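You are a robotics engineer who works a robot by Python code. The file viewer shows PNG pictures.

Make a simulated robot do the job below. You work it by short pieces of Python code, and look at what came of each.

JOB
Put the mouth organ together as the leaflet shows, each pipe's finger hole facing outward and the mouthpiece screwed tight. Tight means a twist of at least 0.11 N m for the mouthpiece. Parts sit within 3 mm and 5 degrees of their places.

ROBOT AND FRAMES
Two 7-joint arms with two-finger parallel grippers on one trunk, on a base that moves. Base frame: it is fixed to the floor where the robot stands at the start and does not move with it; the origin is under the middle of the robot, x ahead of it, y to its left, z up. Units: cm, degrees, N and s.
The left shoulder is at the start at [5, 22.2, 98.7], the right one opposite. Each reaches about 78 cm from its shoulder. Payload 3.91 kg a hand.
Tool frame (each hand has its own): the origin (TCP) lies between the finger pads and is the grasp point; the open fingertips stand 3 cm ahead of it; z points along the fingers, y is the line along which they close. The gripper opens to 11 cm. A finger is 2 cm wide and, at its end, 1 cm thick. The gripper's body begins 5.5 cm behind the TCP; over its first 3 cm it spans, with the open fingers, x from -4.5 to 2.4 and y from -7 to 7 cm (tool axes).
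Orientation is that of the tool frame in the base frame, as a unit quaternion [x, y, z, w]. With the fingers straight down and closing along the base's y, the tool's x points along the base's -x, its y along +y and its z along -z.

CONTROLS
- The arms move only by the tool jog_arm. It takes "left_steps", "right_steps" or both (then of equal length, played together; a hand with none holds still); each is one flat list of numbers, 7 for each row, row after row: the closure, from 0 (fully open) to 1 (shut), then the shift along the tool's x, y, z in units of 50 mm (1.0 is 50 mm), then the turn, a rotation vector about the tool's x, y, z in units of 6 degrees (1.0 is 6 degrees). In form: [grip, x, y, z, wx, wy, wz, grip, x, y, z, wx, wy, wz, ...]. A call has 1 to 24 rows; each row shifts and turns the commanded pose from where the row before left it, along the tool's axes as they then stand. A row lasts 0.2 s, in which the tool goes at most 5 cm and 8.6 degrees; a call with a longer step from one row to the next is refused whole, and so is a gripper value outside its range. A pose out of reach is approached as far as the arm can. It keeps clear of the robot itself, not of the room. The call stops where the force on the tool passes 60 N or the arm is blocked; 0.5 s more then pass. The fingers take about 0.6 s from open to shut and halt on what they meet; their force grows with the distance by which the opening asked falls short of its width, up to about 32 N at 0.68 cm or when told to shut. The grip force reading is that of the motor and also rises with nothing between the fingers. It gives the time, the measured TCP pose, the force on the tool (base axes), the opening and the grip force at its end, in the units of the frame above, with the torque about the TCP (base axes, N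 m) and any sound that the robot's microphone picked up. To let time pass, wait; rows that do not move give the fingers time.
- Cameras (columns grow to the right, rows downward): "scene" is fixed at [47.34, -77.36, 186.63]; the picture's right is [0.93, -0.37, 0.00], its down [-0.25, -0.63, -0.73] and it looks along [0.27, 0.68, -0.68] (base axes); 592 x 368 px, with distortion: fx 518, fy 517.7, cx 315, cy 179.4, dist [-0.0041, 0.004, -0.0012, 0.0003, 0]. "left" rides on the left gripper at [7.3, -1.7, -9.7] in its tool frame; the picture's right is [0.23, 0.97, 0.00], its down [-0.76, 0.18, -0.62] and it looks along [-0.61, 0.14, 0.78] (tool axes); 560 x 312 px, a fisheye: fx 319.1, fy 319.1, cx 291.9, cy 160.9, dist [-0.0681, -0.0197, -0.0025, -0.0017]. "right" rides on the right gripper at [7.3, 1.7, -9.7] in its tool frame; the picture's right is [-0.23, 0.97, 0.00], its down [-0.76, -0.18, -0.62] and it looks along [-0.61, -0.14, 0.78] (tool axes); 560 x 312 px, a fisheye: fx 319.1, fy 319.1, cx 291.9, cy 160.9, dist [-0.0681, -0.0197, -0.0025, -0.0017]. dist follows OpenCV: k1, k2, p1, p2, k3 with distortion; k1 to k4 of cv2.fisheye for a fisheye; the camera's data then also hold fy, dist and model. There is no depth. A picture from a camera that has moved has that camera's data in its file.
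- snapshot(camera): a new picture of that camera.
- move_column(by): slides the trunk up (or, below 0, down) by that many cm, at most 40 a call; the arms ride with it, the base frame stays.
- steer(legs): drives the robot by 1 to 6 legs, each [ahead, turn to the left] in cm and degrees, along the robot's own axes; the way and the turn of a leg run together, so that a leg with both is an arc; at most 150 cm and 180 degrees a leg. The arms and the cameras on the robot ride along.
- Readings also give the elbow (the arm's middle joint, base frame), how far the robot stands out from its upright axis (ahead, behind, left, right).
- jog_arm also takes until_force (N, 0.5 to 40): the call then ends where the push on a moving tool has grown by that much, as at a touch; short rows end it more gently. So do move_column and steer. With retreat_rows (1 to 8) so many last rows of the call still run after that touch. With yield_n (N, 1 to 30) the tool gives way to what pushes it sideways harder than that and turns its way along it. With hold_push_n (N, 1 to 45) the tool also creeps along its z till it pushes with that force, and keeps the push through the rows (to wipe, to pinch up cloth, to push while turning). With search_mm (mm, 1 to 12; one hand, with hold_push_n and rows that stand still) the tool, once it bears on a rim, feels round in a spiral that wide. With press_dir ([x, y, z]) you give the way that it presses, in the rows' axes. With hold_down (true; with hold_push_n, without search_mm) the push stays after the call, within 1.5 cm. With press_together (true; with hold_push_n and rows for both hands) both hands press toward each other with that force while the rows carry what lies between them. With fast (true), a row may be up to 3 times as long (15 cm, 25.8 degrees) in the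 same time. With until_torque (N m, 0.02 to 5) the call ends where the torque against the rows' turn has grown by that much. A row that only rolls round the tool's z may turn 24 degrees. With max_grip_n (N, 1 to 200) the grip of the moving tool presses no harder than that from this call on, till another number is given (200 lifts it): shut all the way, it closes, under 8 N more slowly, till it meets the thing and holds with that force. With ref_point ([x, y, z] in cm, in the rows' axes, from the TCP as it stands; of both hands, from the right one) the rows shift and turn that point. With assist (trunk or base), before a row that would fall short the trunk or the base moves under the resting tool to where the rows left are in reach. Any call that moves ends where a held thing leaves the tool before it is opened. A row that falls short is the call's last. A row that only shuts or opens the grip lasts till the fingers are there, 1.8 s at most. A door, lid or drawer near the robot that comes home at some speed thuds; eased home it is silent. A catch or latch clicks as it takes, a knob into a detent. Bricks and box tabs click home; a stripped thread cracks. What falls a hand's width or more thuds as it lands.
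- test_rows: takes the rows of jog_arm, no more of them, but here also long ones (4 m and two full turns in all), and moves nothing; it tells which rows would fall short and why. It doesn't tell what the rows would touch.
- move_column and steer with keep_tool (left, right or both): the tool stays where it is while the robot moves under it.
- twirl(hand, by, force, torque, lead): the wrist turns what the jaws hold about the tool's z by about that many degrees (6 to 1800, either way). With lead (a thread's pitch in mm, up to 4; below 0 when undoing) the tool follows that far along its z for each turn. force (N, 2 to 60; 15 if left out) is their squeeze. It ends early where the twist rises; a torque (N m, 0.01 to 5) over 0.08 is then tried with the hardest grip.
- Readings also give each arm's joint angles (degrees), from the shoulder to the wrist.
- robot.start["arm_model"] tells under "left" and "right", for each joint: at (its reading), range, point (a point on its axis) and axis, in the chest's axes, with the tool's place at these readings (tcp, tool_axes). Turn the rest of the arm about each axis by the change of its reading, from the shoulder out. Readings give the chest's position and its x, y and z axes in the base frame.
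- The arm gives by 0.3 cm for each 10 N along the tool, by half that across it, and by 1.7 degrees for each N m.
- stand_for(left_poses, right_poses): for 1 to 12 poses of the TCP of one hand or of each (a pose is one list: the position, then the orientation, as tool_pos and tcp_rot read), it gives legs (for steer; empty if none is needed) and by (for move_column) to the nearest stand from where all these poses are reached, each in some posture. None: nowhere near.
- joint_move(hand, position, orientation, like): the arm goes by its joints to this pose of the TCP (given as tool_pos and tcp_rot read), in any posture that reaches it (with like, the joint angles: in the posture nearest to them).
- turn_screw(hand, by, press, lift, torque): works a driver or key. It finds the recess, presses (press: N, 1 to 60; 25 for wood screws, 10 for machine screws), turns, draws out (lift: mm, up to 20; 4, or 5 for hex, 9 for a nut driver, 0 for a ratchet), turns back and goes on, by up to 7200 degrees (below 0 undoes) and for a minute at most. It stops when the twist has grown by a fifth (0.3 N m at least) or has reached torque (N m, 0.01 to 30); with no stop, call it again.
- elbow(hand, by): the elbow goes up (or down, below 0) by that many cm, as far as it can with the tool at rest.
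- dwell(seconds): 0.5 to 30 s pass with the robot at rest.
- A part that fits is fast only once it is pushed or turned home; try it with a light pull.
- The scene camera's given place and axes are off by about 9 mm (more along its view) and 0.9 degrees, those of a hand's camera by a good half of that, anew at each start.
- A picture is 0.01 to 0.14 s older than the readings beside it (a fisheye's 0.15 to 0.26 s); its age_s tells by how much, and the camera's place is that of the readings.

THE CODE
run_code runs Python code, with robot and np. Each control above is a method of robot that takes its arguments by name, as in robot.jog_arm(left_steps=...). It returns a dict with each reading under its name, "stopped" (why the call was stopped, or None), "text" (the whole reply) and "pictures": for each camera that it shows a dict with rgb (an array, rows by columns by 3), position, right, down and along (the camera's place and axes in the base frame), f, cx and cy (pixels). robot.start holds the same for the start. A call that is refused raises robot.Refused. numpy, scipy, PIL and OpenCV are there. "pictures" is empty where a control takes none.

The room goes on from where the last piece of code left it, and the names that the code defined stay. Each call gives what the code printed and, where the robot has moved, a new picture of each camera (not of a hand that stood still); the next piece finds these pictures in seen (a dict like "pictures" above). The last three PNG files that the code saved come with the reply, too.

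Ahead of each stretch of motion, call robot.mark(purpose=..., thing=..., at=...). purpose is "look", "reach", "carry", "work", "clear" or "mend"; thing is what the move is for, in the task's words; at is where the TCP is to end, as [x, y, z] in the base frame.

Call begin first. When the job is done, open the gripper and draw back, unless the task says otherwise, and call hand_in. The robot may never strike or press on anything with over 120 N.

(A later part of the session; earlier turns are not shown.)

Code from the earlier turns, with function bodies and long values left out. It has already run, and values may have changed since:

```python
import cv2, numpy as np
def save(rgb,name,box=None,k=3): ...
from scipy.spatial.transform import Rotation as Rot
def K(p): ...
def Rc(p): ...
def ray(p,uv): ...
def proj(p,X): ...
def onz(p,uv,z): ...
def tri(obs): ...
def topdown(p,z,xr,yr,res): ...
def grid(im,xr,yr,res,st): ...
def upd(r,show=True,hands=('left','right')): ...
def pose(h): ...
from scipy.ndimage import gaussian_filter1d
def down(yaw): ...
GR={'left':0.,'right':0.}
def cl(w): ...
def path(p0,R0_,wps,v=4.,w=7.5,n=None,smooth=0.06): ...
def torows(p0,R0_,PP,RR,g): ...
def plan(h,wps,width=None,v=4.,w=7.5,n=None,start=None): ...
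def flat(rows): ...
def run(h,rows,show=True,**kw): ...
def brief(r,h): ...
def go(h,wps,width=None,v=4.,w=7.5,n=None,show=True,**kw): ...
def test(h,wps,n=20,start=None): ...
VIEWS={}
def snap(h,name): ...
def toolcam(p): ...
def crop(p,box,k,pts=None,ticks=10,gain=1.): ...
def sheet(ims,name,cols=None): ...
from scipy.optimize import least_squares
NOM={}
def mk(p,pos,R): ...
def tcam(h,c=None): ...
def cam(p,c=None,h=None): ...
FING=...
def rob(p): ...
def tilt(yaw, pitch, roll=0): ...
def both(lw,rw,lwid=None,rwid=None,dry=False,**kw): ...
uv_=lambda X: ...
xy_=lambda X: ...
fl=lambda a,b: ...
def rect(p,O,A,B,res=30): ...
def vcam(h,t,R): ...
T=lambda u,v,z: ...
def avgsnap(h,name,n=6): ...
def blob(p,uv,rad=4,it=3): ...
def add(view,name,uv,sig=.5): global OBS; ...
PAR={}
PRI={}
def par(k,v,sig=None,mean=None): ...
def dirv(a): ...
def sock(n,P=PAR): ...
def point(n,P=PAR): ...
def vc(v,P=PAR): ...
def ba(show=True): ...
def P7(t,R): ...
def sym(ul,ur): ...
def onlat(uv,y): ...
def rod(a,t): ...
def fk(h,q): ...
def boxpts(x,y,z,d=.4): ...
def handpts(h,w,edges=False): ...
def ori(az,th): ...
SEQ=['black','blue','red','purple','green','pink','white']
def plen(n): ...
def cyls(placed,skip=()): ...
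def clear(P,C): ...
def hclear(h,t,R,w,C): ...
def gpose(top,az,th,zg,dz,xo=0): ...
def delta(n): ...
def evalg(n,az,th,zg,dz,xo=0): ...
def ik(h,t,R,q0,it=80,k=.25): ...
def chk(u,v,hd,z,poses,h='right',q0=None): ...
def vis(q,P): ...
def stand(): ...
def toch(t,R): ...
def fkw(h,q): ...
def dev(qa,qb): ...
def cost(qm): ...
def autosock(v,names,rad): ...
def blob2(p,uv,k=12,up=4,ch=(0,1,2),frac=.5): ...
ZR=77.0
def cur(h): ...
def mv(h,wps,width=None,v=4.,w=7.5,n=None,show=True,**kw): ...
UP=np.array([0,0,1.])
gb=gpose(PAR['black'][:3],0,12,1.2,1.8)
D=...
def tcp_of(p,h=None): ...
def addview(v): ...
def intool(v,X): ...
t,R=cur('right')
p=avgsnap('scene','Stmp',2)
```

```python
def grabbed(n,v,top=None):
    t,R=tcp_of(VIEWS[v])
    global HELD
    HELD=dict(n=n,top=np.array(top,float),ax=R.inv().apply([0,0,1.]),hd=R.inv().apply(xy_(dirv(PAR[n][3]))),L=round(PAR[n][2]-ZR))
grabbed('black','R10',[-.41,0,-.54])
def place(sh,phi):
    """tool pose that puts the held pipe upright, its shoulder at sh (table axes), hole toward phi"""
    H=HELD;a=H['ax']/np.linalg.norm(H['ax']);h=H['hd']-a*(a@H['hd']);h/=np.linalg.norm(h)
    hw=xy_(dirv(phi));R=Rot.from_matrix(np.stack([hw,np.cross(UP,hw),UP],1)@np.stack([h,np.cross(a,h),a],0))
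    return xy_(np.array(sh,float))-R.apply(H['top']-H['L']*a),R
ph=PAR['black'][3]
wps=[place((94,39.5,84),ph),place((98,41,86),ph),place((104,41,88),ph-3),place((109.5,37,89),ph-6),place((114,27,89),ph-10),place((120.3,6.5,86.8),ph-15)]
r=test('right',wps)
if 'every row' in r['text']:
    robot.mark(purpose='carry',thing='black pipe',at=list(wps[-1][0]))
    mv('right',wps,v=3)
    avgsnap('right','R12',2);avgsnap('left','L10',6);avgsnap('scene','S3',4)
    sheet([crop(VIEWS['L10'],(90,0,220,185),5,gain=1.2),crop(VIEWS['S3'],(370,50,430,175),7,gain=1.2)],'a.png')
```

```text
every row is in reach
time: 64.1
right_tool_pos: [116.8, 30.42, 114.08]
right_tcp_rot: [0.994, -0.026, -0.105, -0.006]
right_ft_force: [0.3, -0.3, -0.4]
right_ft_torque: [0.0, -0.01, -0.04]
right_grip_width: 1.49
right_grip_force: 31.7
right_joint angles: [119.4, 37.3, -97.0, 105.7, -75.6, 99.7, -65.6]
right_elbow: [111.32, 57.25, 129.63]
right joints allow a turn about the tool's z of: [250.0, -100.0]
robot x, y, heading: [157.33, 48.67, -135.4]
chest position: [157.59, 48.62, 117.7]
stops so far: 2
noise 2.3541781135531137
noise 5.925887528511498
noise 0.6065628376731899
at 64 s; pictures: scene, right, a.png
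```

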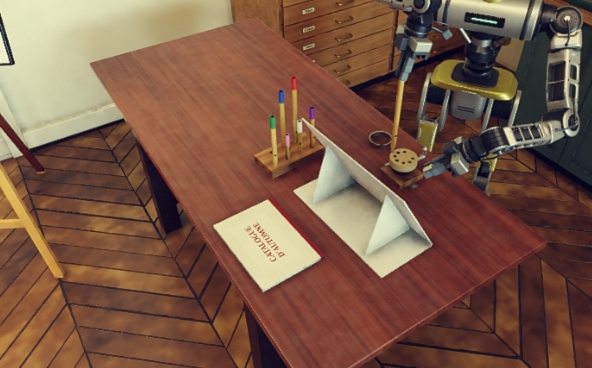

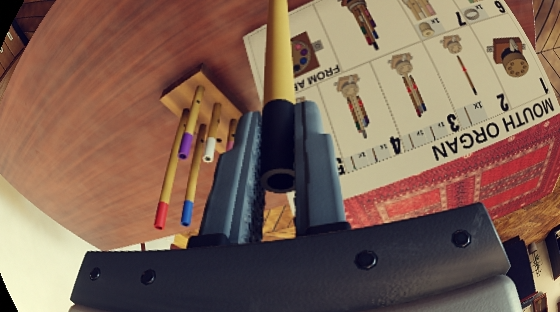

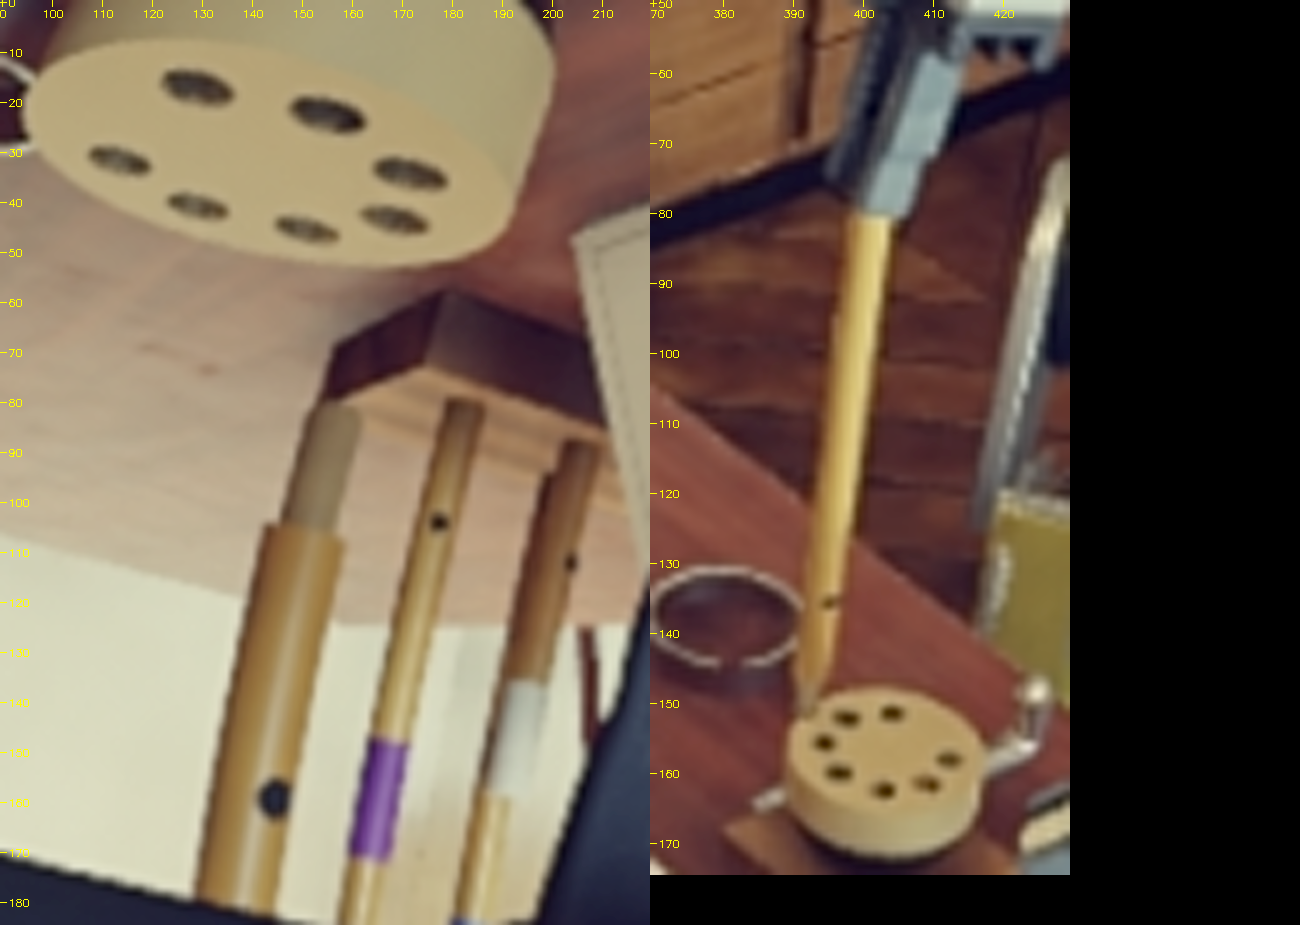

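```python
PLACED=[]
def register(v,names,seedshift=(0,0)):
    """fit the small pose offset of a left view on the free sockets"""
    addview(v);PAR['v'+v]=PAR['vL9'].copy();ob=[]
    for n in names:
        uv=proj(vc(v),xy_(sock(n)[0]))+seedshift;b=blob2(VIEWS[v],uv)
        if b is not None and np.linalg.norm(b-uv)<3: ob.append((n,b))
    X=xy_(np.array([sock(n)[0] for n,b in ob]));U=np.array([b for n,b in ob]);d0=PAR['v'+v].copy()
    def f(d): P=dict(PAR);P['v'+v]=d;return np.r_[(proj(vc(v,P),X)-U).ravel()/.15,(d-d0)/.06]
    o=least_squares(f,d0);PAR['v'+v]=o.x;print('reg',len(ob),'rms %.2f'%np.sqrt(((o.fun[:-6]*.15)**2).mean()),o.x-d0)
def strip(v,uv0,z0,z1,hw=1.6,res=.02):
    q=vc(v);c=uv_(q['position']);d=np.r_[c[:2]-np.array(uv0[:2]),0];dist=np.linalg.norm(d);d/=dist;lat=np.cross(UP,d)
    xs=np.arange(-hw,hw+1e-6,res);zs=np.arange(z1,z0,-res);A,Z=np.meshgrid(xs,zs)
    P=np.r_[uv0[:2],0]+A.reshape(-1,1)*lat+Z.reshape(-1,1)*UP;uv=proj(q,xy_(P))
    im=cv2.remap(q['rgb'].astype('f4'),uv[:,0].reshape(A.shape).astype('f4'),uv[:,1].reshape(A.shape).astype('f4'),cv2.INTER_CUBIC)
    return im,xs,zs,lat,np.degrees(np.arctan2(d[1],d[0])),dist
def edges(im,xs,zs,za,zb,r,c0=0,tol=.45):
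    pr=im[(zs>za)&(zs<zb)].mean(0);g=np.linalg.norm(gaussian_filter1d(pr,2,axis=0,order=1),axis=1)
    cs=np.arange(c0-tol,c0+tol,.01);sc_=np.sqrt(np.interp(cs-r,xs,g)*np.interp(cs+r,xs,g));c=cs[sc_.argmax()];e=[]
    for s_ in(-1,1):
        m=np.abs(xs-(c+s_*r))<.14;x0=xs[m][g[m].argmax()];m=np.abs(xs-x0)<.2;w=np.clip(g[m]-.6*g[m].max(),0,None);e.append((xs[m]*w).sum()/w.sum())
    return (e[0]+e[1])/2,(e[1]-e[0])/2
def meas(v,sh,r=.75,hole=True,zr=None,tol=.45):
    sh=np.array(sh,float);im,xs,zs,lat,az,dist=strip(v,sh,sh[2]-3.5,sh[2]+6.5)
    zr=zr or [(.4,1.4),(1.4,2.4),(2.4,3.2),(3.2,4),(5,5.6)]
    E=np.array([edges(im,xs,zs,sh[2]+a,sh[2]+b,r,tol=tol) for a,b in zr]);zc=np.array([(a+b)/2 for a,b in zr])
    out=dict(lat=lat,az=az,off=np.median(E[:,0]),E=E);print(v,'az %.1f d %.1f'%(az,dist),'centres',E[:,0].round(3),'radii',E[:,1],'foot',np.round(edges(im,xs,zs,sh[2]-1.5,sh[2]-.5,.5,out['off'],.2),3))
    if hole:
        c=np.mean(E[-2:,0]);G=im[...,:2].mean(2);m=(np.abs(zs-sh[2]-4.5)<1.)[:,None]&(np.abs(xs-c)<r+.05)[None]
        if v[0]=='S': m&=(np.abs(xs-c)<r-.1)[None]
        ref=np.median(G[(np.abs(zs-sh[2]-4.5)<1.3)],axis=0);lo=G[m].min();w=np.clip(((ref[None]-G)/(ref[None]-lo+1e-3).clip(15)-.35)/.3,0,1)*m
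        x=(w*xs[None]).sum()/w.sum();z=(w*zs[:,None]).sum()/w.sum();rh=r+.02
        a=np.arcsin(np.clip((x-c)/rh,-1,1));a=np.degrees(np.arcsin(np.clip((x-c)*(1-rh*np.cos(a)/dist)/rh,-1,1)))
        out['phi']=az+a;out['hz']=z;print('   hole x %.3f z %.2f -> phi %.1f'%(x-c,z-sh[2],az+a))
    I=np.clip(im,0,255).astype('u1').copy();cx=int((out['off']-xs[0])/.02)
    for dx in(-r,0,r): I[::6,int(np.clip(cx+dx/.02,0,len(xs)-1))]=(0,255,0)
    for dz in(0,-2,4.5): I[int((zs[0]-sh[2]-dz)/.02),::6]=(255,0,0)
    out['im']=cv2.resize(I,None,fx=1.7,fy=1.7);return out
def heldpos(v):
    t,R=tcp_of(VIEWS[v]);H=HELD;sh=uv_(t+R.apply(H['top']-H['L']*H['ax']));h=uv_(R.apply(H['hd']))
    return sh,np.degrees(np.arctan2(h[1],h[0])),uv_(t+R.apply(H['top']))
sh,phi,tp=heldpos('R12');print(sh,phi,tp)
register('L10',SEQ)
a=meas('L10',sh);b=meas('S3',sh,zr=[(1.4,2.4),(2.4,3.2),(3.2,4),(5.2,6.4)]);sheet([a['im'],b['im']],'a.png')
d=np.linalg.solve(np.array([a['lat'][:2],b['lat'][:2]]),[a['off'],b['off']]);print('offset',d)
```

```text
[120.28   6.57  86.77] -98.42619394098509 [120.2    6.35 114.77]
reg 7 rms 0.07 [-0.07  0.    0.05  0.    0.02  0.05]
L10 az -67.8 d 27.1 centres [0.11 0.11 0.1  0.09 0.09] radii [0.76 0.76 0.76 0.76 0.76] foot [0.12 0.52]
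   hole x -0.420 z 4.52 -> phi -100.0
S3 az -134.5 d 128.3 centres [-0.3   0.08  0.2   0.06] radii [0.72 0.82 0.78 0.82] foot [0.03 0.51]
   hole x 0.353 z 3.86 -> phi -107.4
offset [0.11 0.01]
at 64 s; pictures: a.png
```

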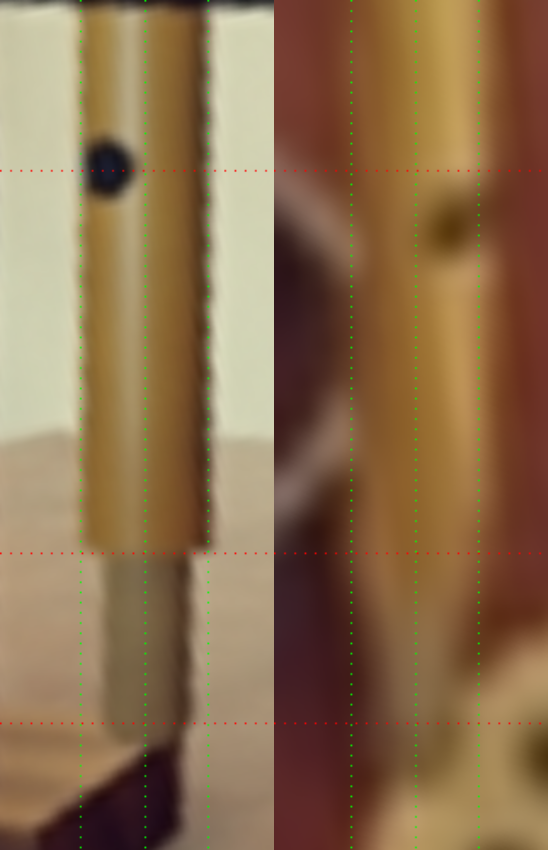

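```python
def sethole(v,phi): HELD['hd']=tcp_of(VIEWS[v])[1].inv().apply(xy_(dirv(phi)))
sethole('R12',-99.7)
cnt=[20]
def look(free,hole=False,scene=True,zr=None,ref=None,tol=.45):
    cnt[0]+=1;k=str(cnt[0]);snap('right','R'+k);avgsnap('left','L'+k,6);avgsnap('scene','S'+k,3)
    sh,phi,tp=heldpos('R'+k);print('view',k,'model shoulder',sh,'phi %.1f'%phi,'top',tp)
    if ref is not None: sh=np.r_[ref[:2],sh[2]]
    register('L'+k,free);a=meas('L'+k,sh,hole=hole,zr=zr,tol=tol);b=meas('S'+k,sh,zr=[(1.4,3),(3,4),(5.2,6.4)],hole=False)
    d=np.linalg.solve(np.array([a['lat'][:2],b['lat'][:2]]),[a['off'],b['off']]);print('offset',d)
    sheet([np.hstack([a['im'],b['im']]),crop(VIEWS['L'+k],(90,0,210,170),5,gain=1.2)[::-1,::-1]],'a.png');return k,a,b,d
so,an=sock('black')
tg=place(so+[-.05,0,2.65],an)
robot.mark(purpose='carry',thing='black pipe',at=list(tg[0]))
mv('right',[tg],w=7.5)
k,a,b,d=look([n for n in SEQ if n!='black'],ref=so);print(so)
```

```text
time: 67.0
right_tool_pos: [117.67, 28.76, 111.64]
right_tcp_rot: [0.739, -0.665, -0.079, -0.067]
right_ft_force: [-0.3, 0.5, 0.4]
right_ft_torque: [-0.02, 0.02, -0.04]
right_grip_width: 1.49
right_grip_force: 31.9
right_joint angles: [119.8, 28.8, -106.5, 93.2, -62.7, 99.5, 8.8]
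right_elbow: [112.7, 53.02, 130.73]
right joints allow a turn about the tool's z of: [180.0, -180.0]
robot x, y, heading: [157.33, 48.66, -135.4]
chest position: [157.57, 48.57, 117.62]
stops so far: 2
noise 2.5365390292951866
noise 0.5406458638592008
view 21 model shoulder [120.98   4.64  84.27] phi 179.4 top [121.09   4.75 112.27]
reg 6 rms 0.10 [-0.06 -0.    0.08  0.02  0.02  0.03]
L21 az -68.0 d 25.1 centres [-0.21 -0.21 -0.21 -0.21 -0.2 ] radii [0.78 0.78 0.78 0.78 0.77] foot [-0.24  0.57]
S21 az -135.4 d 127.6 centres [ 0.1  -0.21  0.04] radii [0.86 0.72 0.71] foot [0.24 0.59]
offset [-0.14 -0.2 ]
[121.15   4.74  81.75]
at 67 s; pictures: scene, right, a.png
```

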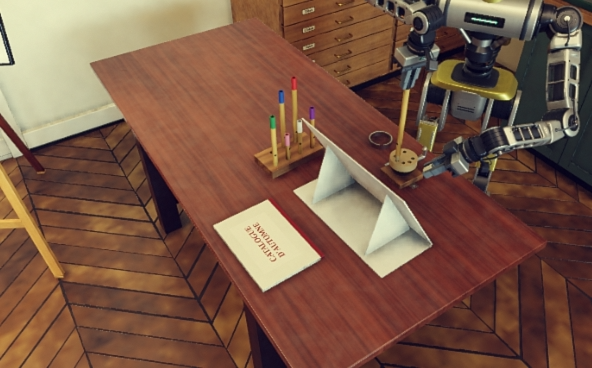

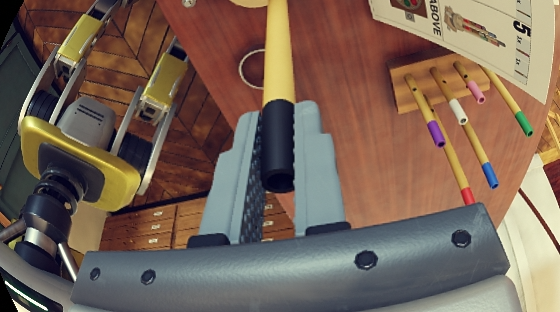

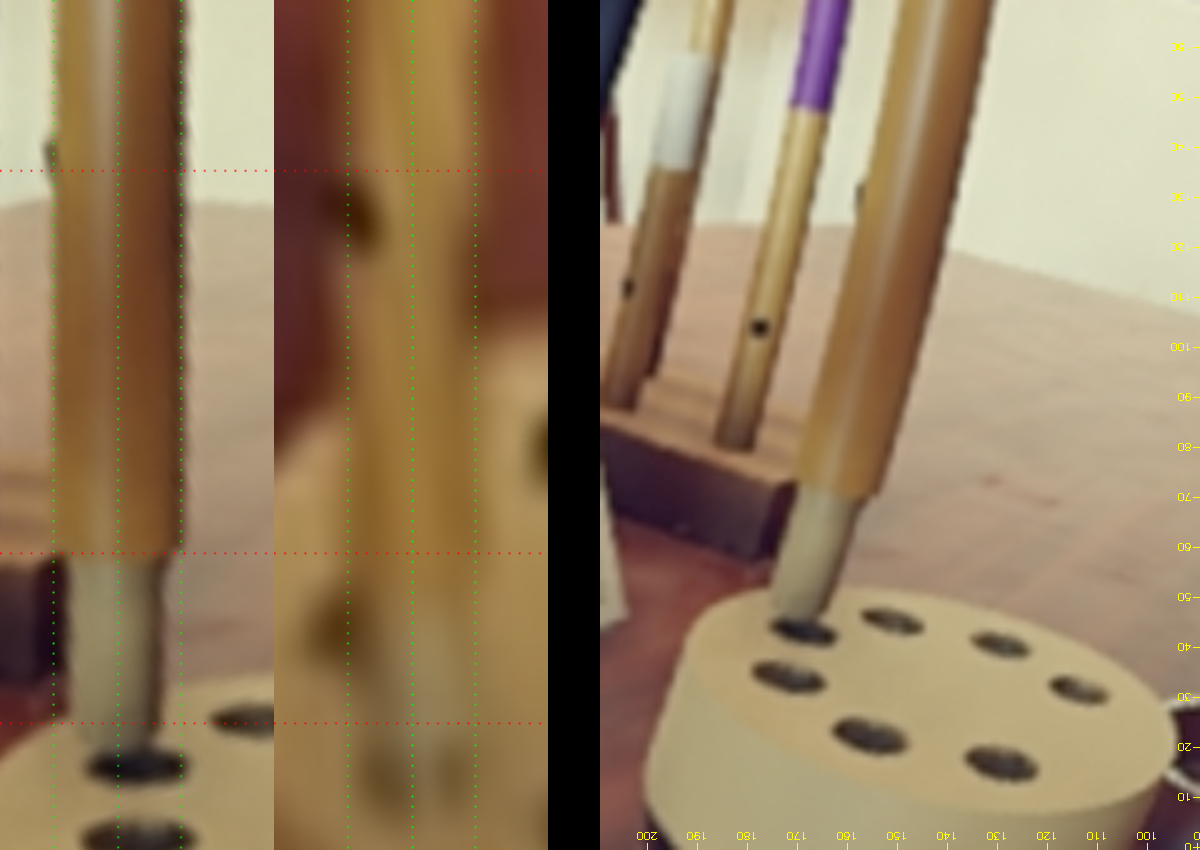

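```python
def rel(h,steps,width=None,show=True,**kw):
    """steps: shifts in table axes (cm), one row each; optional 4th entry: turn about the vertical (deg)"""
    R=cur(h)[1];g=GR[h] if width is None else cl(width);rows=[]
    for s_ in steps:
        a=s_[3] if len(s_)>3 else 0;R2=Rot.from_euler('z',a,degrees=True)*R
        rows.append([g]+list(R.inv().apply(xy_(np.array(s_[:3],float)))/5)+list(np.degrees((R.inv()*R2).as_rotvec())/6));R=R2
    return run(h,rows,show,**kw)
c_=-a['off']*a['lat']
robot.mark(purpose='work',thing='black pipe',at=list(place(so,an)[0]))
r=rel('right',[c_,[0,0,-.15]]+[[0,0,-.3]]*8,until_force=5)
k,a,b,d=look([n for n in SEQ if n!='black'],ref=so)
```

```text
time: 68.4
right_tool_pos: [117.93, 28.89, 111.4]
right_tcp_rot: [0.74, -0.665, -0.079, -0.067]
right_ft_force: [-0.5, 0.3, 1.3]
right_ft_torque: [0.02, -0.01, -0.01]
right_grip_width: 1.49
right_grip_force: 32.1
right_joint angles: [119.6, 29.0, -106.4, 93.9, -63.0, 99.2, 9.2]
right_elbow: [112.59, 53.14, 130.28]
right joints allow a turn about the tool's z of: [180.0, -180.0]
robot x, y, heading: [157.33, 48.67, -135.4]
chest position: [157.58, 48.58, 117.62]
stops so far: 2
stopped in row 5 (right hand): the force on the tool changed by as much as was asked; the commanded pose now lies on the row's line, as far along as the tool got
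noise 5.400058244067669
noise 0.541347112992839
view 22 model shoulder [121.18   4.69  84.04] phi 179.6 top [121.29   4.83 112.04]
reg 6 rms 0.10 [-0.09 -0.    0.04  0.    0.02  0.03]
L22 az -68.1 d 25.0 centres [-0.06 -0.06 -0.06 -0.06 -0.05] radii [0.77 0.78 0.78 0.78 0.77] foot [-0.1   0.56]
S22 az -135.4 d 127.6 centres [0.32 0.23 0.1 ] radii [0.69 0.56 0.77] foot [0.38 0.46]
offset [ 0.05 -0.27]
at 68 s; pictures: scene, a.png
```

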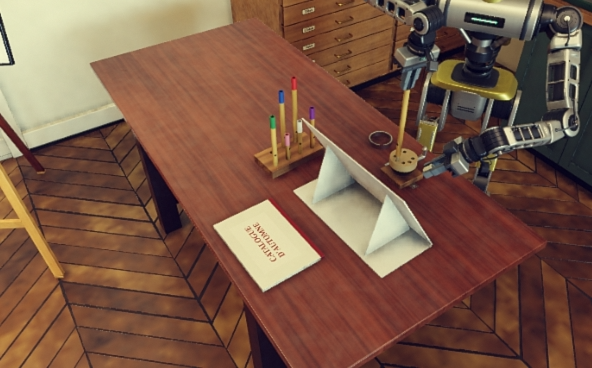

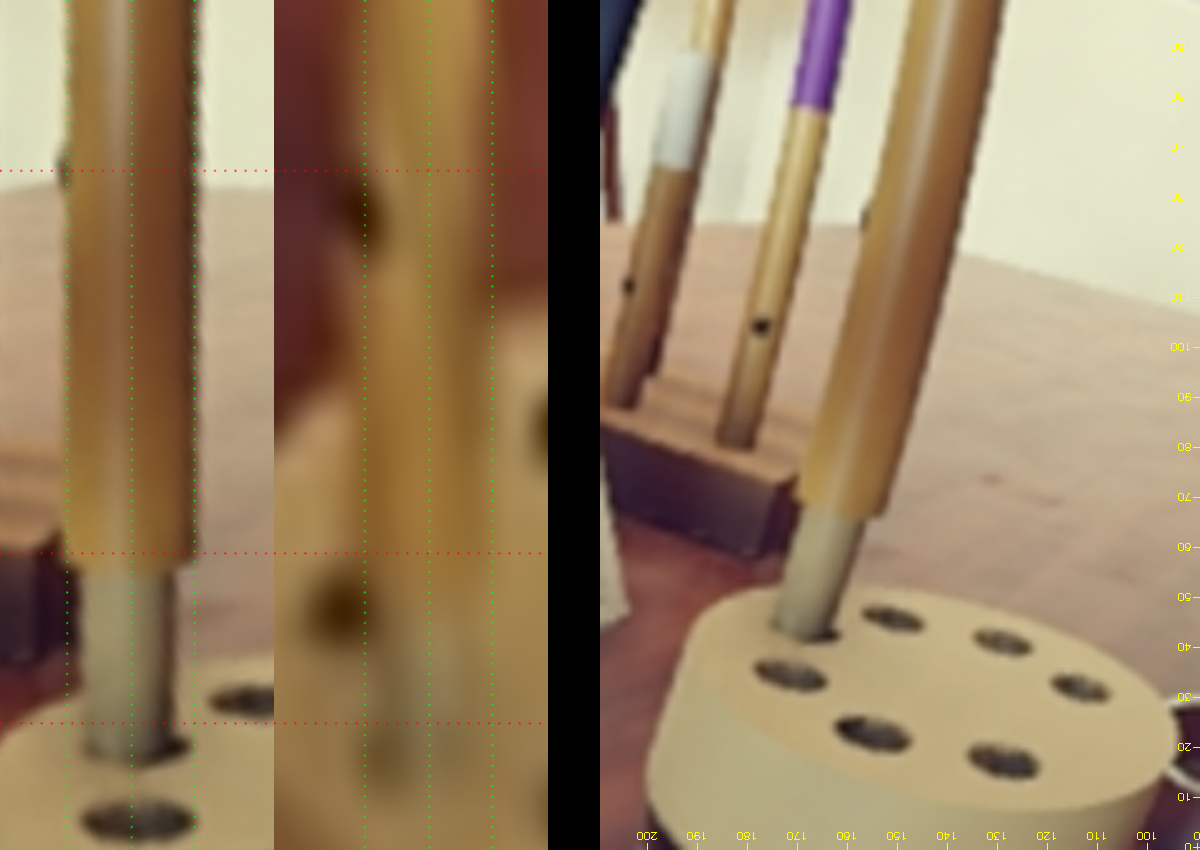

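```python
ims=[]
for v in('L9','L21','L22'):
    im=strip(v,so,so[2]-.8,so[2]+1.6,1.2,.006)[0];ims.append(np.clip(im*1.3,0,255).astype('u1'))
sheet(ims,'a.png')
zr=[(7,10),(10,13),(13,16),(16,19),(19,22)]
def sline(v,ref,zr=zr):
    im,xs,zs,lat,az,dist=strip(v,ref,ref[2],ref[2]+26,2);return np.array([edges(im,xs,zs,ref[2]+a,ref[2]+b,.75) for a,b in zr]).T,lat,im
ims=[]
for v,ref in(('S3',heldpos('R12')[0]),('S21',so),('S22',so),('S2',np.r_[PAR['red'][:2],77])):
    E,lat,im=sline(v,ref);print(v,E[0],E[1],lat);ims.append(cv2.resize(np.clip(im,0,255).astype('u1'),None,fx=1.3,fy=.6))
sheet(ims,'b.png')
```

```text
S3 [0.17 0.18 0.23 0.07 0.16] [0.79 0.78 0.72 0.86 0.78] [ 0.71 -0.7   0.  ]
S21 [0.07 0.1  0.04 0.08 0.04] [0.71 0.65 0.78 0.77 0.78] [ 0.7  -0.71  0.  ]
S22 [0.1  0.2  0.13 0.16 0.19] [0.74 0.63 0.77 0.77 0.7 ] [ 0.7  -0.71  0.  ]
S2 [0.04 0.08 0.18 0.17 0.18] [0.66 0.71 0.65 0.69 0.65] [ 0.86 -0.52  0.  ]
at 68 s; pictures: a.png, b.png
```

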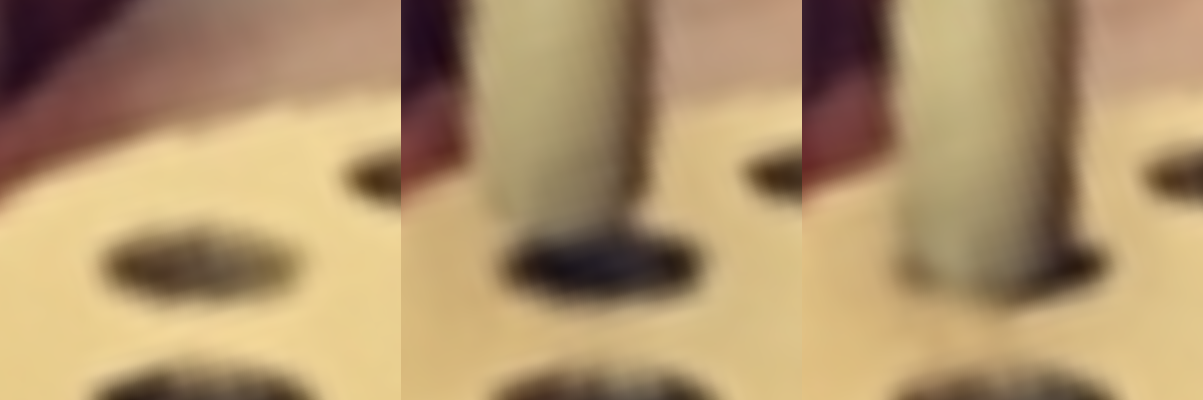

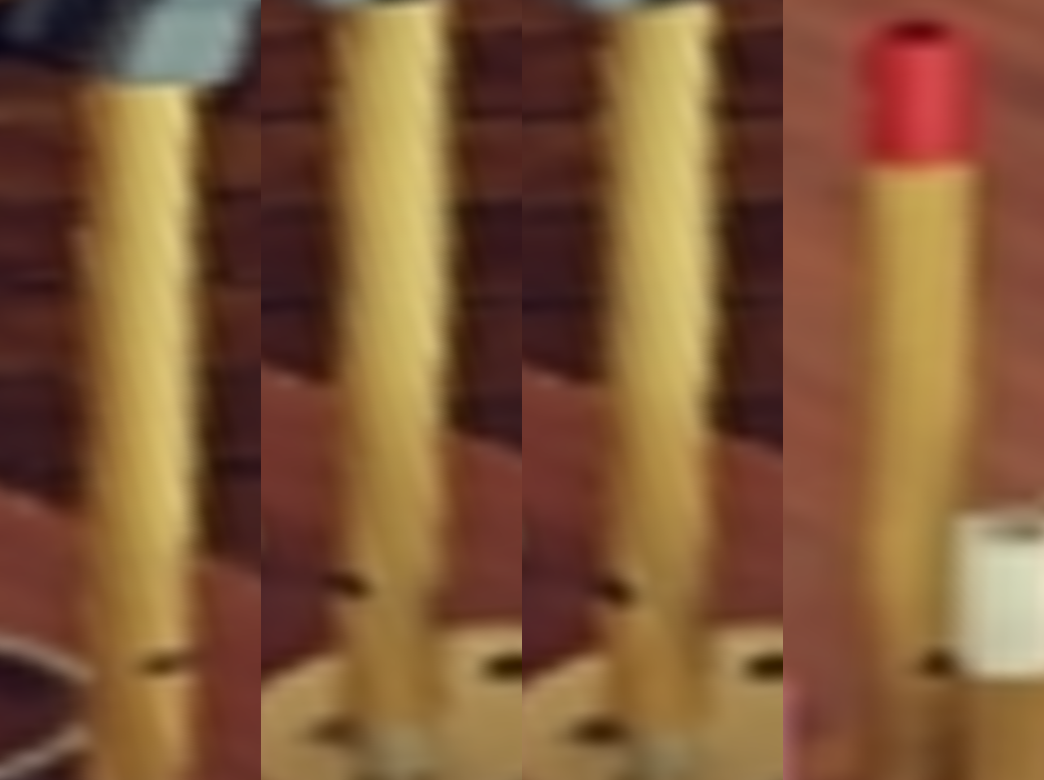

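```python
r=rel('right',[[0,0,.1],[.04,.12,0],[0,0,-.1]]+[[0,0,-.3]]*8,until_force=5)
def zoom(v,so,z0=-.8,z1=1.6): return np.clip(strip(v,so,so[2]+z0,so[2]+z1,1.2,.006)[0]*1.3,0,255).astype('u1')
k,a,b,d=look([n for n in SEQ if n!='black'],ref=so);sheet([zoom('L22',so),zoom('L'+k,so)],'b.png')
```

```text
time: 70.9
right_tool_pos: [117.95, 28.97, 109.08]
right_tcp_rot: [0.74, -0.665, -0.079, -0.067]
right_ft_force: [0.3, 0.7, 1.5]
right_ft_torque: [0.0, -0.01, -0.02]
right_grip_width: 1.49
right_grip_force: 32.2
right_joint angles: [117.5, 29.7, -107.4, 96.0, -65.0, 96.7, 10.1]
right_elbow: [112.42, 52.91, 129.64]
right joints allow a turn about the tool's z of: [180.0, -180.0]
robot x, y, heading: [157.33, 48.66, -135.4]
chest position: [157.59, 48.58, 117.63]
stops so far: 2
noise 4.1728100036931846
noise 0.541514009786115
view 23 model shoulder [121.19   4.86  81.72] phi 179.6 top [121.31   4.96 109.72]
reg 5 rms 0.12 [-0.06 -0.01  0.06  0.02  0.02  0.04]
L23 az -68.1 d 25.1 centres [0.02 0.04 0.04 0.08 0.07] radii [0.81 0.81 0.81 0.77 0.78] foot [0.02 0.63]
S23 az -135.4 d 127.6 centres [ 0.23  0.01 -0.1 ] radii [0.61 0.85 0.76] foot [-0.33  0.4 ]
offset [0.04 0.02]
at 71 s; pictures: scene, right, a.png, b.png
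```

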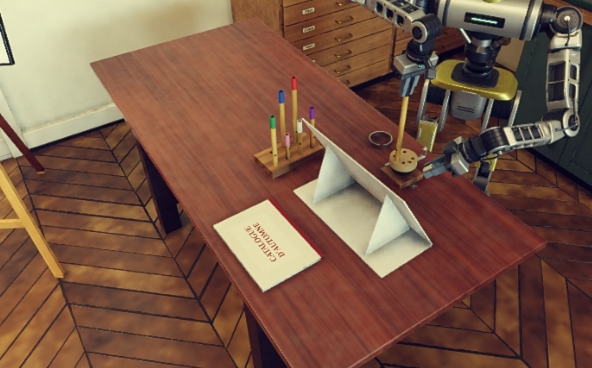

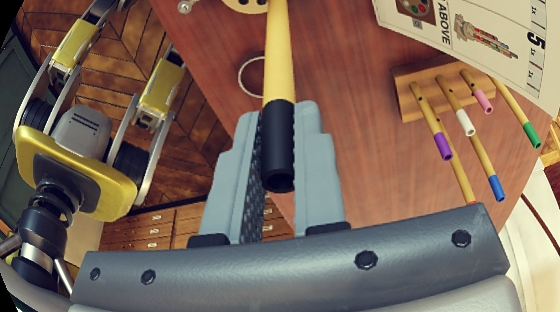

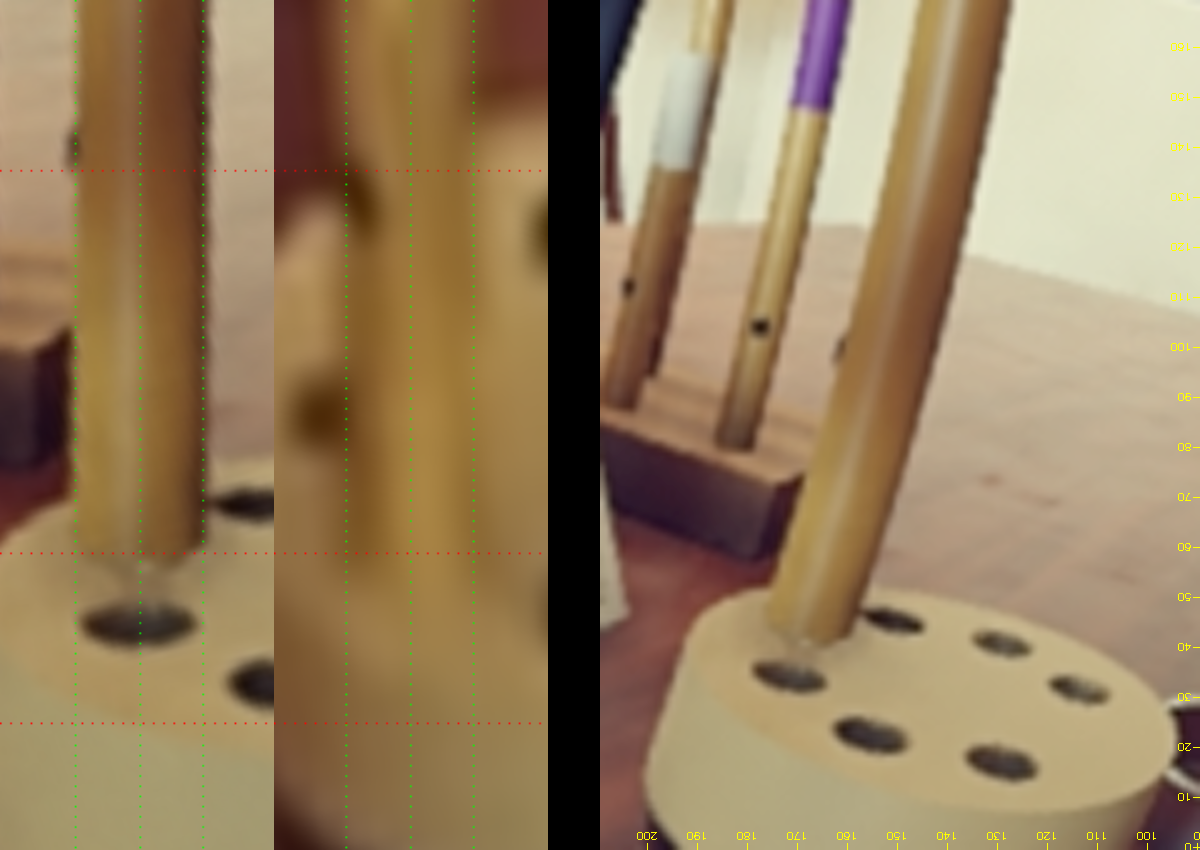

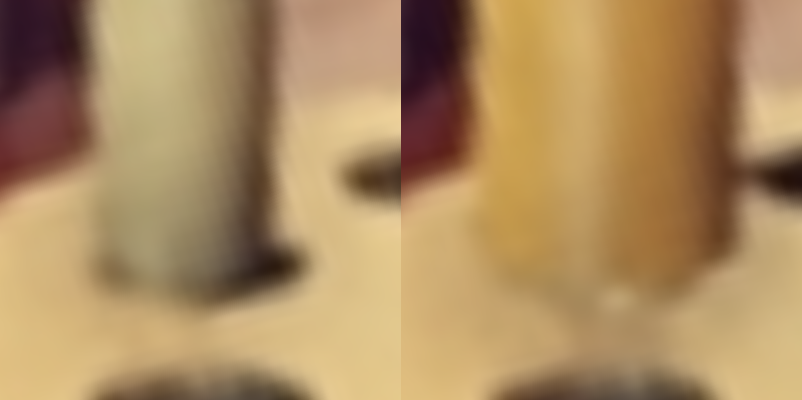

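```python
r=rel('right',[[-.05,-.07,-.15]]+[[0,0,-.15]]*6,until_force=18)
z1=cur('right')[0][2];p=avgsnap('left','Ltmp',4);register('Ltmp',['pink','purple','white','green','blue']);i1=zoom('Ltmp',so);print(z1)
sheet([zoom('L23',so),i1,crop(VIEWS['Xtmp'],(230,90,330,200),4,gain=1.3)],'a.png')
```

```text
time: 72.9
right_tool_pos: [117.84, 28.84, 109.12]
right_tcp_rot: [0.739, -0.665, -0.079, -0.066]
right_ft_force: [0.6, 0.5, 2.4]
right_ft_torque: [0.0, -0.01, 0.01]
right_grip_width: 1.49
right_grip_force: 31.9
right_joint angles: [117.3, 29.6, -107.2, 95.8, -65.1, 96.7, 10.1]
right_elbow: [112.18, 53.17, 129.35]
right joints allow a turn about the tool's z of: [180.0, -180.0]
robot x, y, heading: [157.33, 48.66, -135.4]
chest position: [157.61, 48.59, 117.6]
stops so far: 2
stopped in row 7 (right hand): the force on the tool changed by as much as was asked; the commanded pose now lies on the row's line, as far along as the tool got
noise 1.4206767348918228
reg 5 rms 0.16 [-0.07 -0.03 -0.02 -0.01 -0.    0.06]
109.1275028040867
at 73 s; pictures: scene, a.png
```

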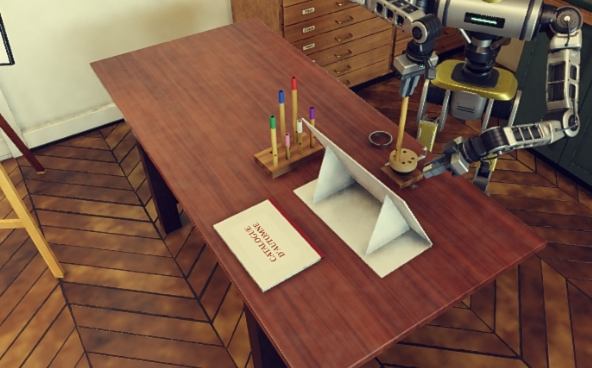

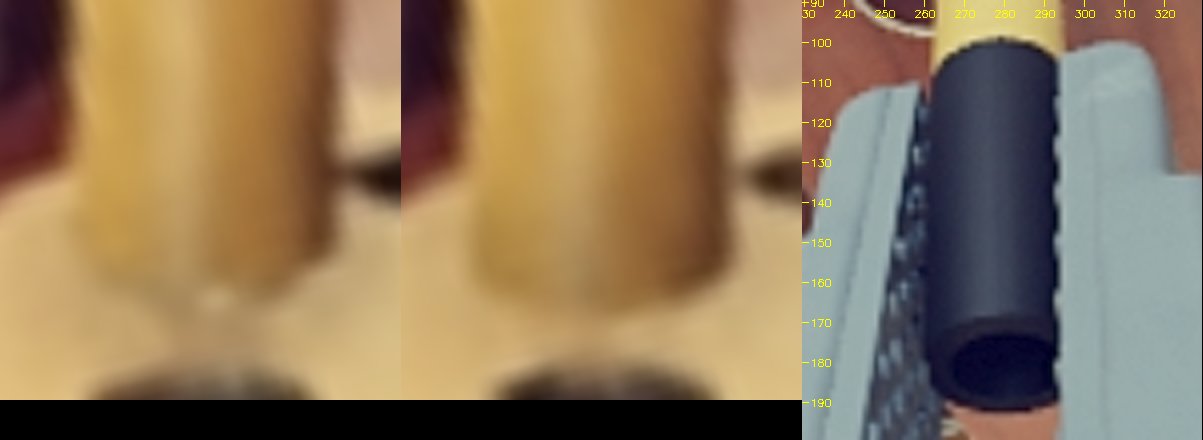

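```python
r=rel('right',[[0,0,.06]]*3+[[0,0,0]]*3,until_force=6)
z2=cur('right')[0][2];p=avgsnap('left','Ltmp',4);register('Ltmp',['pink','purple','white','green','blue']);print(z2)
sheet([i1,zoom('Ltmp',so)],'a.png')
```

```text
time: 74.3
right_tool_pos: [117.81, 28.9, 109.25]
right_tcp_rot: [0.74, -0.664, -0.079, -0.067]
right_ft_force: [0.3, 0.6, 0.3]
right_mean force: [0.07, -0.22, -0.71]
right_ft_torque: [0.03, 0.0, 0.02]
right_grip_width: 1.49
right_grip_force: 31.9
right_joint angles: [117.3, 29.6, -107.1, 95.6, -65.0, 97.0, 10.0]
right_elbow: [112.18, 53.17, 129.35]
right joints allow a turn about the tool's z of: [180.0, -180.0]
robot x, y, heading: [157.33, 48.67, -135.4]
chest position: [157.57, 48.57, 117.62]
stops so far: 2
noise 3.017807182532187
reg 5 rms 0.10 [-0.05 -0.    0.07  0.03  0.02  0.03]
109.20507652115722
at 74 s; pictures: scene, a.png
```

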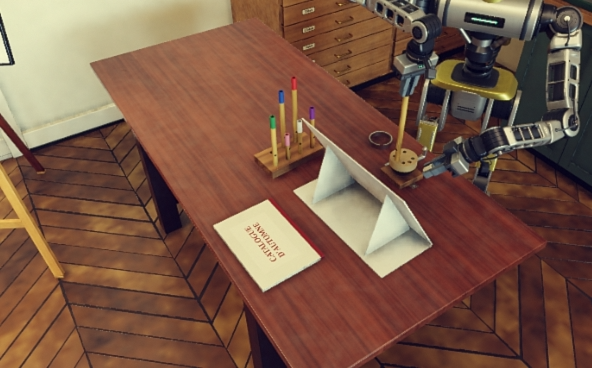

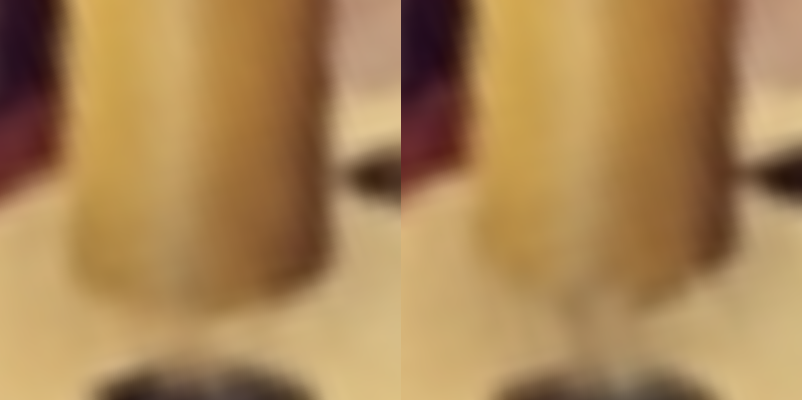

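```python
r=rel('right',[[0,0,.07]]*3+[[0,0,0]]*3,until_force=4)
z2=cur('right')[0][2];p=avgsnap('left','Ltmp',4);register('Ltmp',['pink','purple','white','green','blue']);print(z2)
sheet([i1,zoom('Ltmp',so)],'a.png')
```

```text
time: 75.7
right_tool_pos: [117.91, 28.82, 109.42]
right_tcp_rot: [0.74, -0.664, -0.079, -0.067]
right_ft_force: [-0.6, 0.3, -0.6]
right_mean force: [0.05, 0.01, -0.57]
right_ft_torque: [0.02, 0.02, 0.02]
right_grip_width: 1.49
right_grip_force: 32.2
right_joint angles: [117.5, 29.5, -107.0, 95.4, -64.8, 97.2, 10.0]
right_elbow: [112.32, 53.01, 129.43]
right joints allow a turn about the tool's z of: [180.0, -180.0]
robot x, y, heading: [157.33, 48.66, -135.4]
chest position: [157.57, 48.57, 117.62]
stops so far: 2
noise 3.5259805418484085
reg 5 rms 0.11 [-0.05  0.    0.08  0.03  0.02  0.03]
109.44644779033169
at 76 s; pictures: scene, a.png
```

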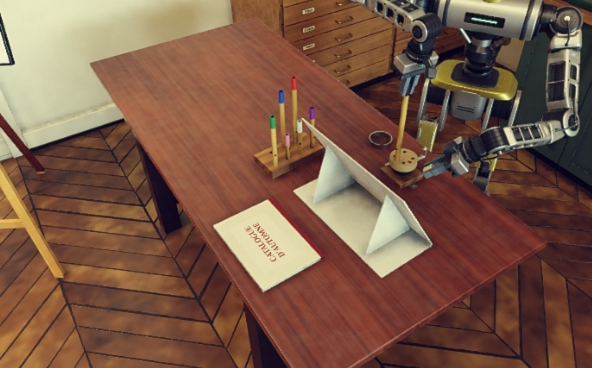

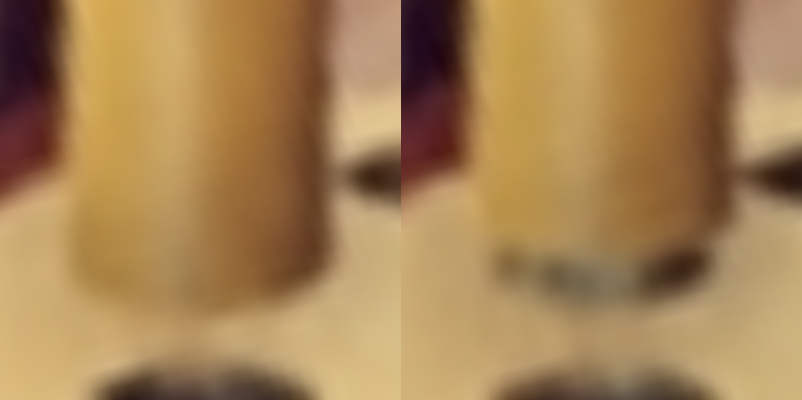

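```python
robot.mark(purpose='work',thing='black pipe',at=list(place(so,an)[0]))
r=rel('right',[[0,0,.7]]*3+[[0,0,0]]+[[0,0,-.3]]*7+[[0,0,-.15]]*2,until_force=6)
print(cur('right')[0])
if not r['stopped']:
    r=rel('right',[[0,0,-.2]]*5+[[0,0,0]]*4,until_force=38)
    print(cur('right')[0]);p=avgsnap('left','Ltmp',4)
    sheet([crop(p,(90,0,210,170),5,gain=1.2)[::-1,::-1],crop(VIEWS['Xtmp'],(230,90,330,200),4,gain=1.3)],'a.png')
```

```text
time: 78.9
right_tool_pos: [117.86, 28.91, 109.18]
right_tcp_rot: [0.74, -0.664, -0.079, -0.067]
right_ft_force: [-0.2, -0.1, -0.3]
right_ft_torque: [-0.06, 0.01, -0.01]
right_grip_width: 1.49
right_grip_force: 31.8
right_joint angles: [116.9, 29.7, -106.6, 95.7, -65.3, 97.2, 10.2]
right_elbow: [111.71, 53.05, 129.23]
right joints allow a turn about the tool's z of: [180.0, -180.0]
robot x, y, heading: [157.33, 48.67, -135.4]
chest position: [157.57, 48.57, 117.62]
stops so far: 2
[117.88  28.87 109.17]
time: 80.9
right_tool_pos: [117.94, 28.77, 108.98]
right_tcp_rot: [0.74, -0.665, -0.08, -0.067]
right_ft_force: [-0.3, 0.8, 21.4]
right_mean force: [-0.2, 0.61, 20.87]
right_ft_torque: [0.2, -0.03, 0.01]
right_grip_width: 1.49
right_grip_force: 32.0
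right_joint angles: [116.6, 29.5, -106.5, 95.6, -65.6, 97.2, 10.3]
right_elbow: [112.14, 52.87, 129.13]
right joints allow a turn about the tool's z of: [180.0, -180.0]
robot x, y, heading: [157.33, 48.66, -135.4]
chest position: [157.78, 48.69, 117.72]
stops so far: 2
[117.99  28.77 109.04]
noise 5.961196056056034
at 81 s; pictures: scene, right, a.png
```

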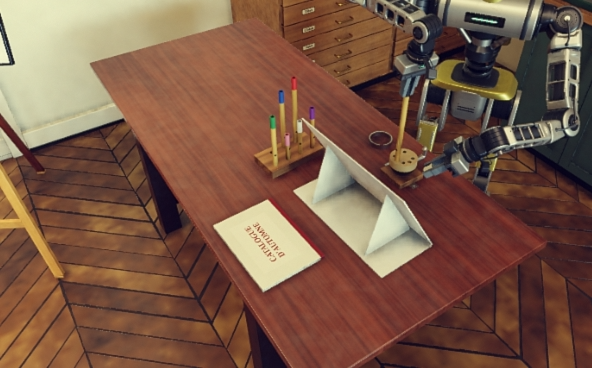

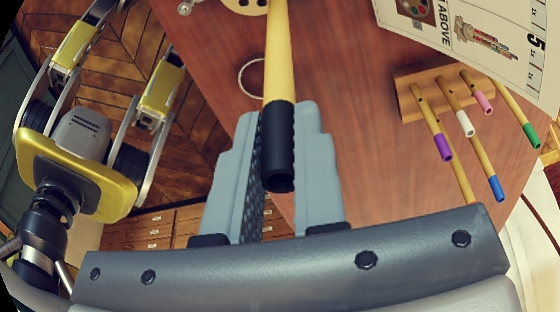

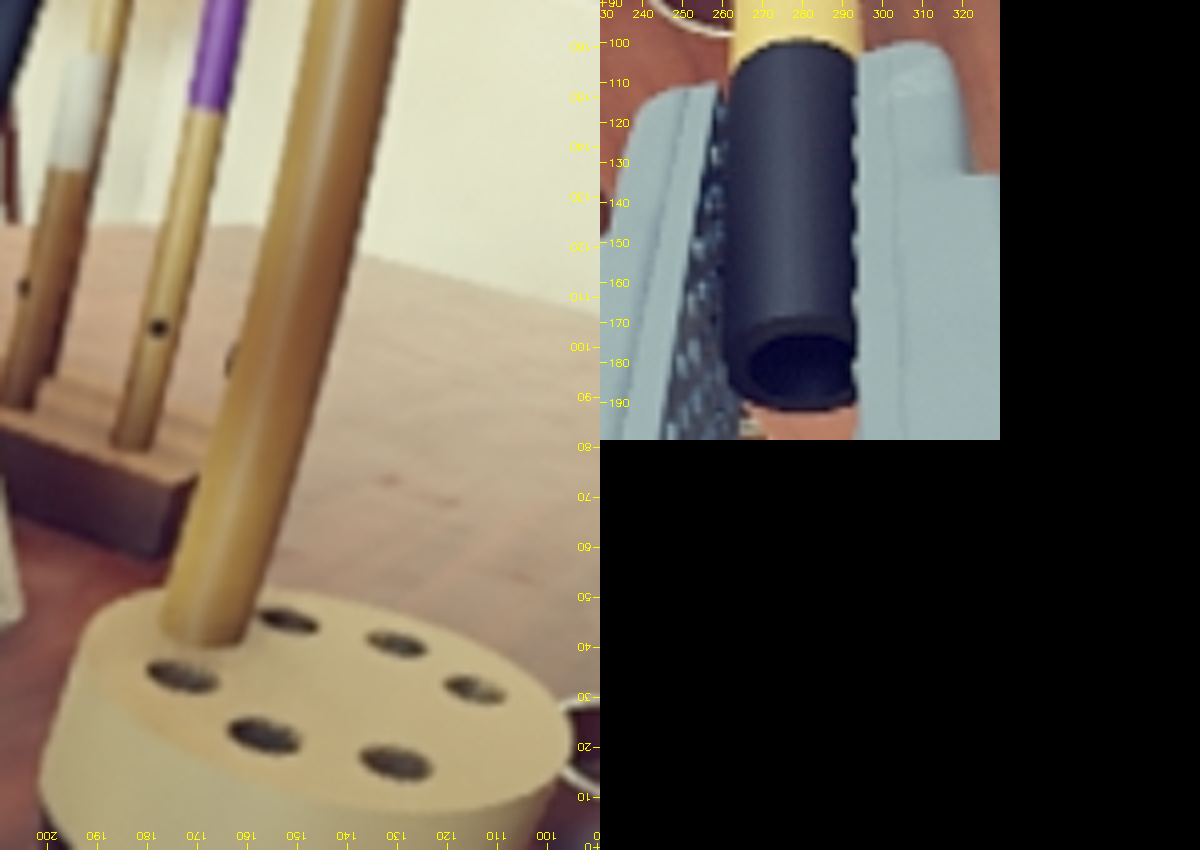

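```python
r=rel('right',[[0,0,-.18]]*3+[[0,0,0]]*3,until_force=20)
if not r['stopped']:
    r=rel('right',[[0,0,.35]]*4+[[0,0,.1]]*2+[[0,0,0]]*4)
print(cur('right')[0]);p=avgsnap('left','Ltmp',4);register('Ltmp',['pink','purple','white','green','blue'])
sheet([i1,zoom('Ltmp',so),crop(VIEWS['Xtmp'],(230,90,330,200),4,gain=1.3)],'a.png')
```

```text
time: 82.3
right_tool_pos: [117.95, 28.76, 108.84]
right_tcp_rot: [0.74, -0.665, -0.079, -0.062]
right_ft_force: [-0.7, 0.6, 24.7]
right_mean force: [-0.51, -0.09, 24.65]
right_ft_torque: [0.01, -0.02, 0.02]
right_grip_width: 1.49
right_grip_force: 31.8
right_joint angles: [116.3, 29.8, -106.6, 96.1, -66.0, 96.5, 10.6]
right_elbow: [111.77, 53.01, 128.9]
right joints allow a turn about the tool's z of: [180.0, -180.0]
robot x, y, heading: [157.33, 48.66, -135.4]
chest position: [157.8, 48.69, 117.72]
stops so far: 2
time: 84.4
right_tool_pos: [117.95, 28.9, 109.12]
right_tcp_rot: [0.74, -0.665, -0.077, -0.065]
right_ft_force: [-0.1, -0.8, -1.4]
right_mean force: [-0.3, -1.17, -0.75]
right_ft_torque: [-0.27, 0.07, 0.0]
right_grip_width: 1.49
right_grip_force: 31.8
right_joint angles: [116.7, 29.9, -106.2, 96.0, -65.5, 97.2, 10.4]
right_elbow: [111.78, 52.96, 129.38]
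right joints allow a turn about the tool's z of: [180.0, -180.0]
robot x, y, heading: [157.33, 48.66, -135.4]
chest position: [157.53, 48.49, 117.59]
stops so far: 2
[117.94  28.89 109.17]
noise 3.0800882401007024
reg 5 rms 0.10 [-0.13 -0.09  0.05 -0.    0.02  0.05]
at 84 s; pictures: scene, a.png
```

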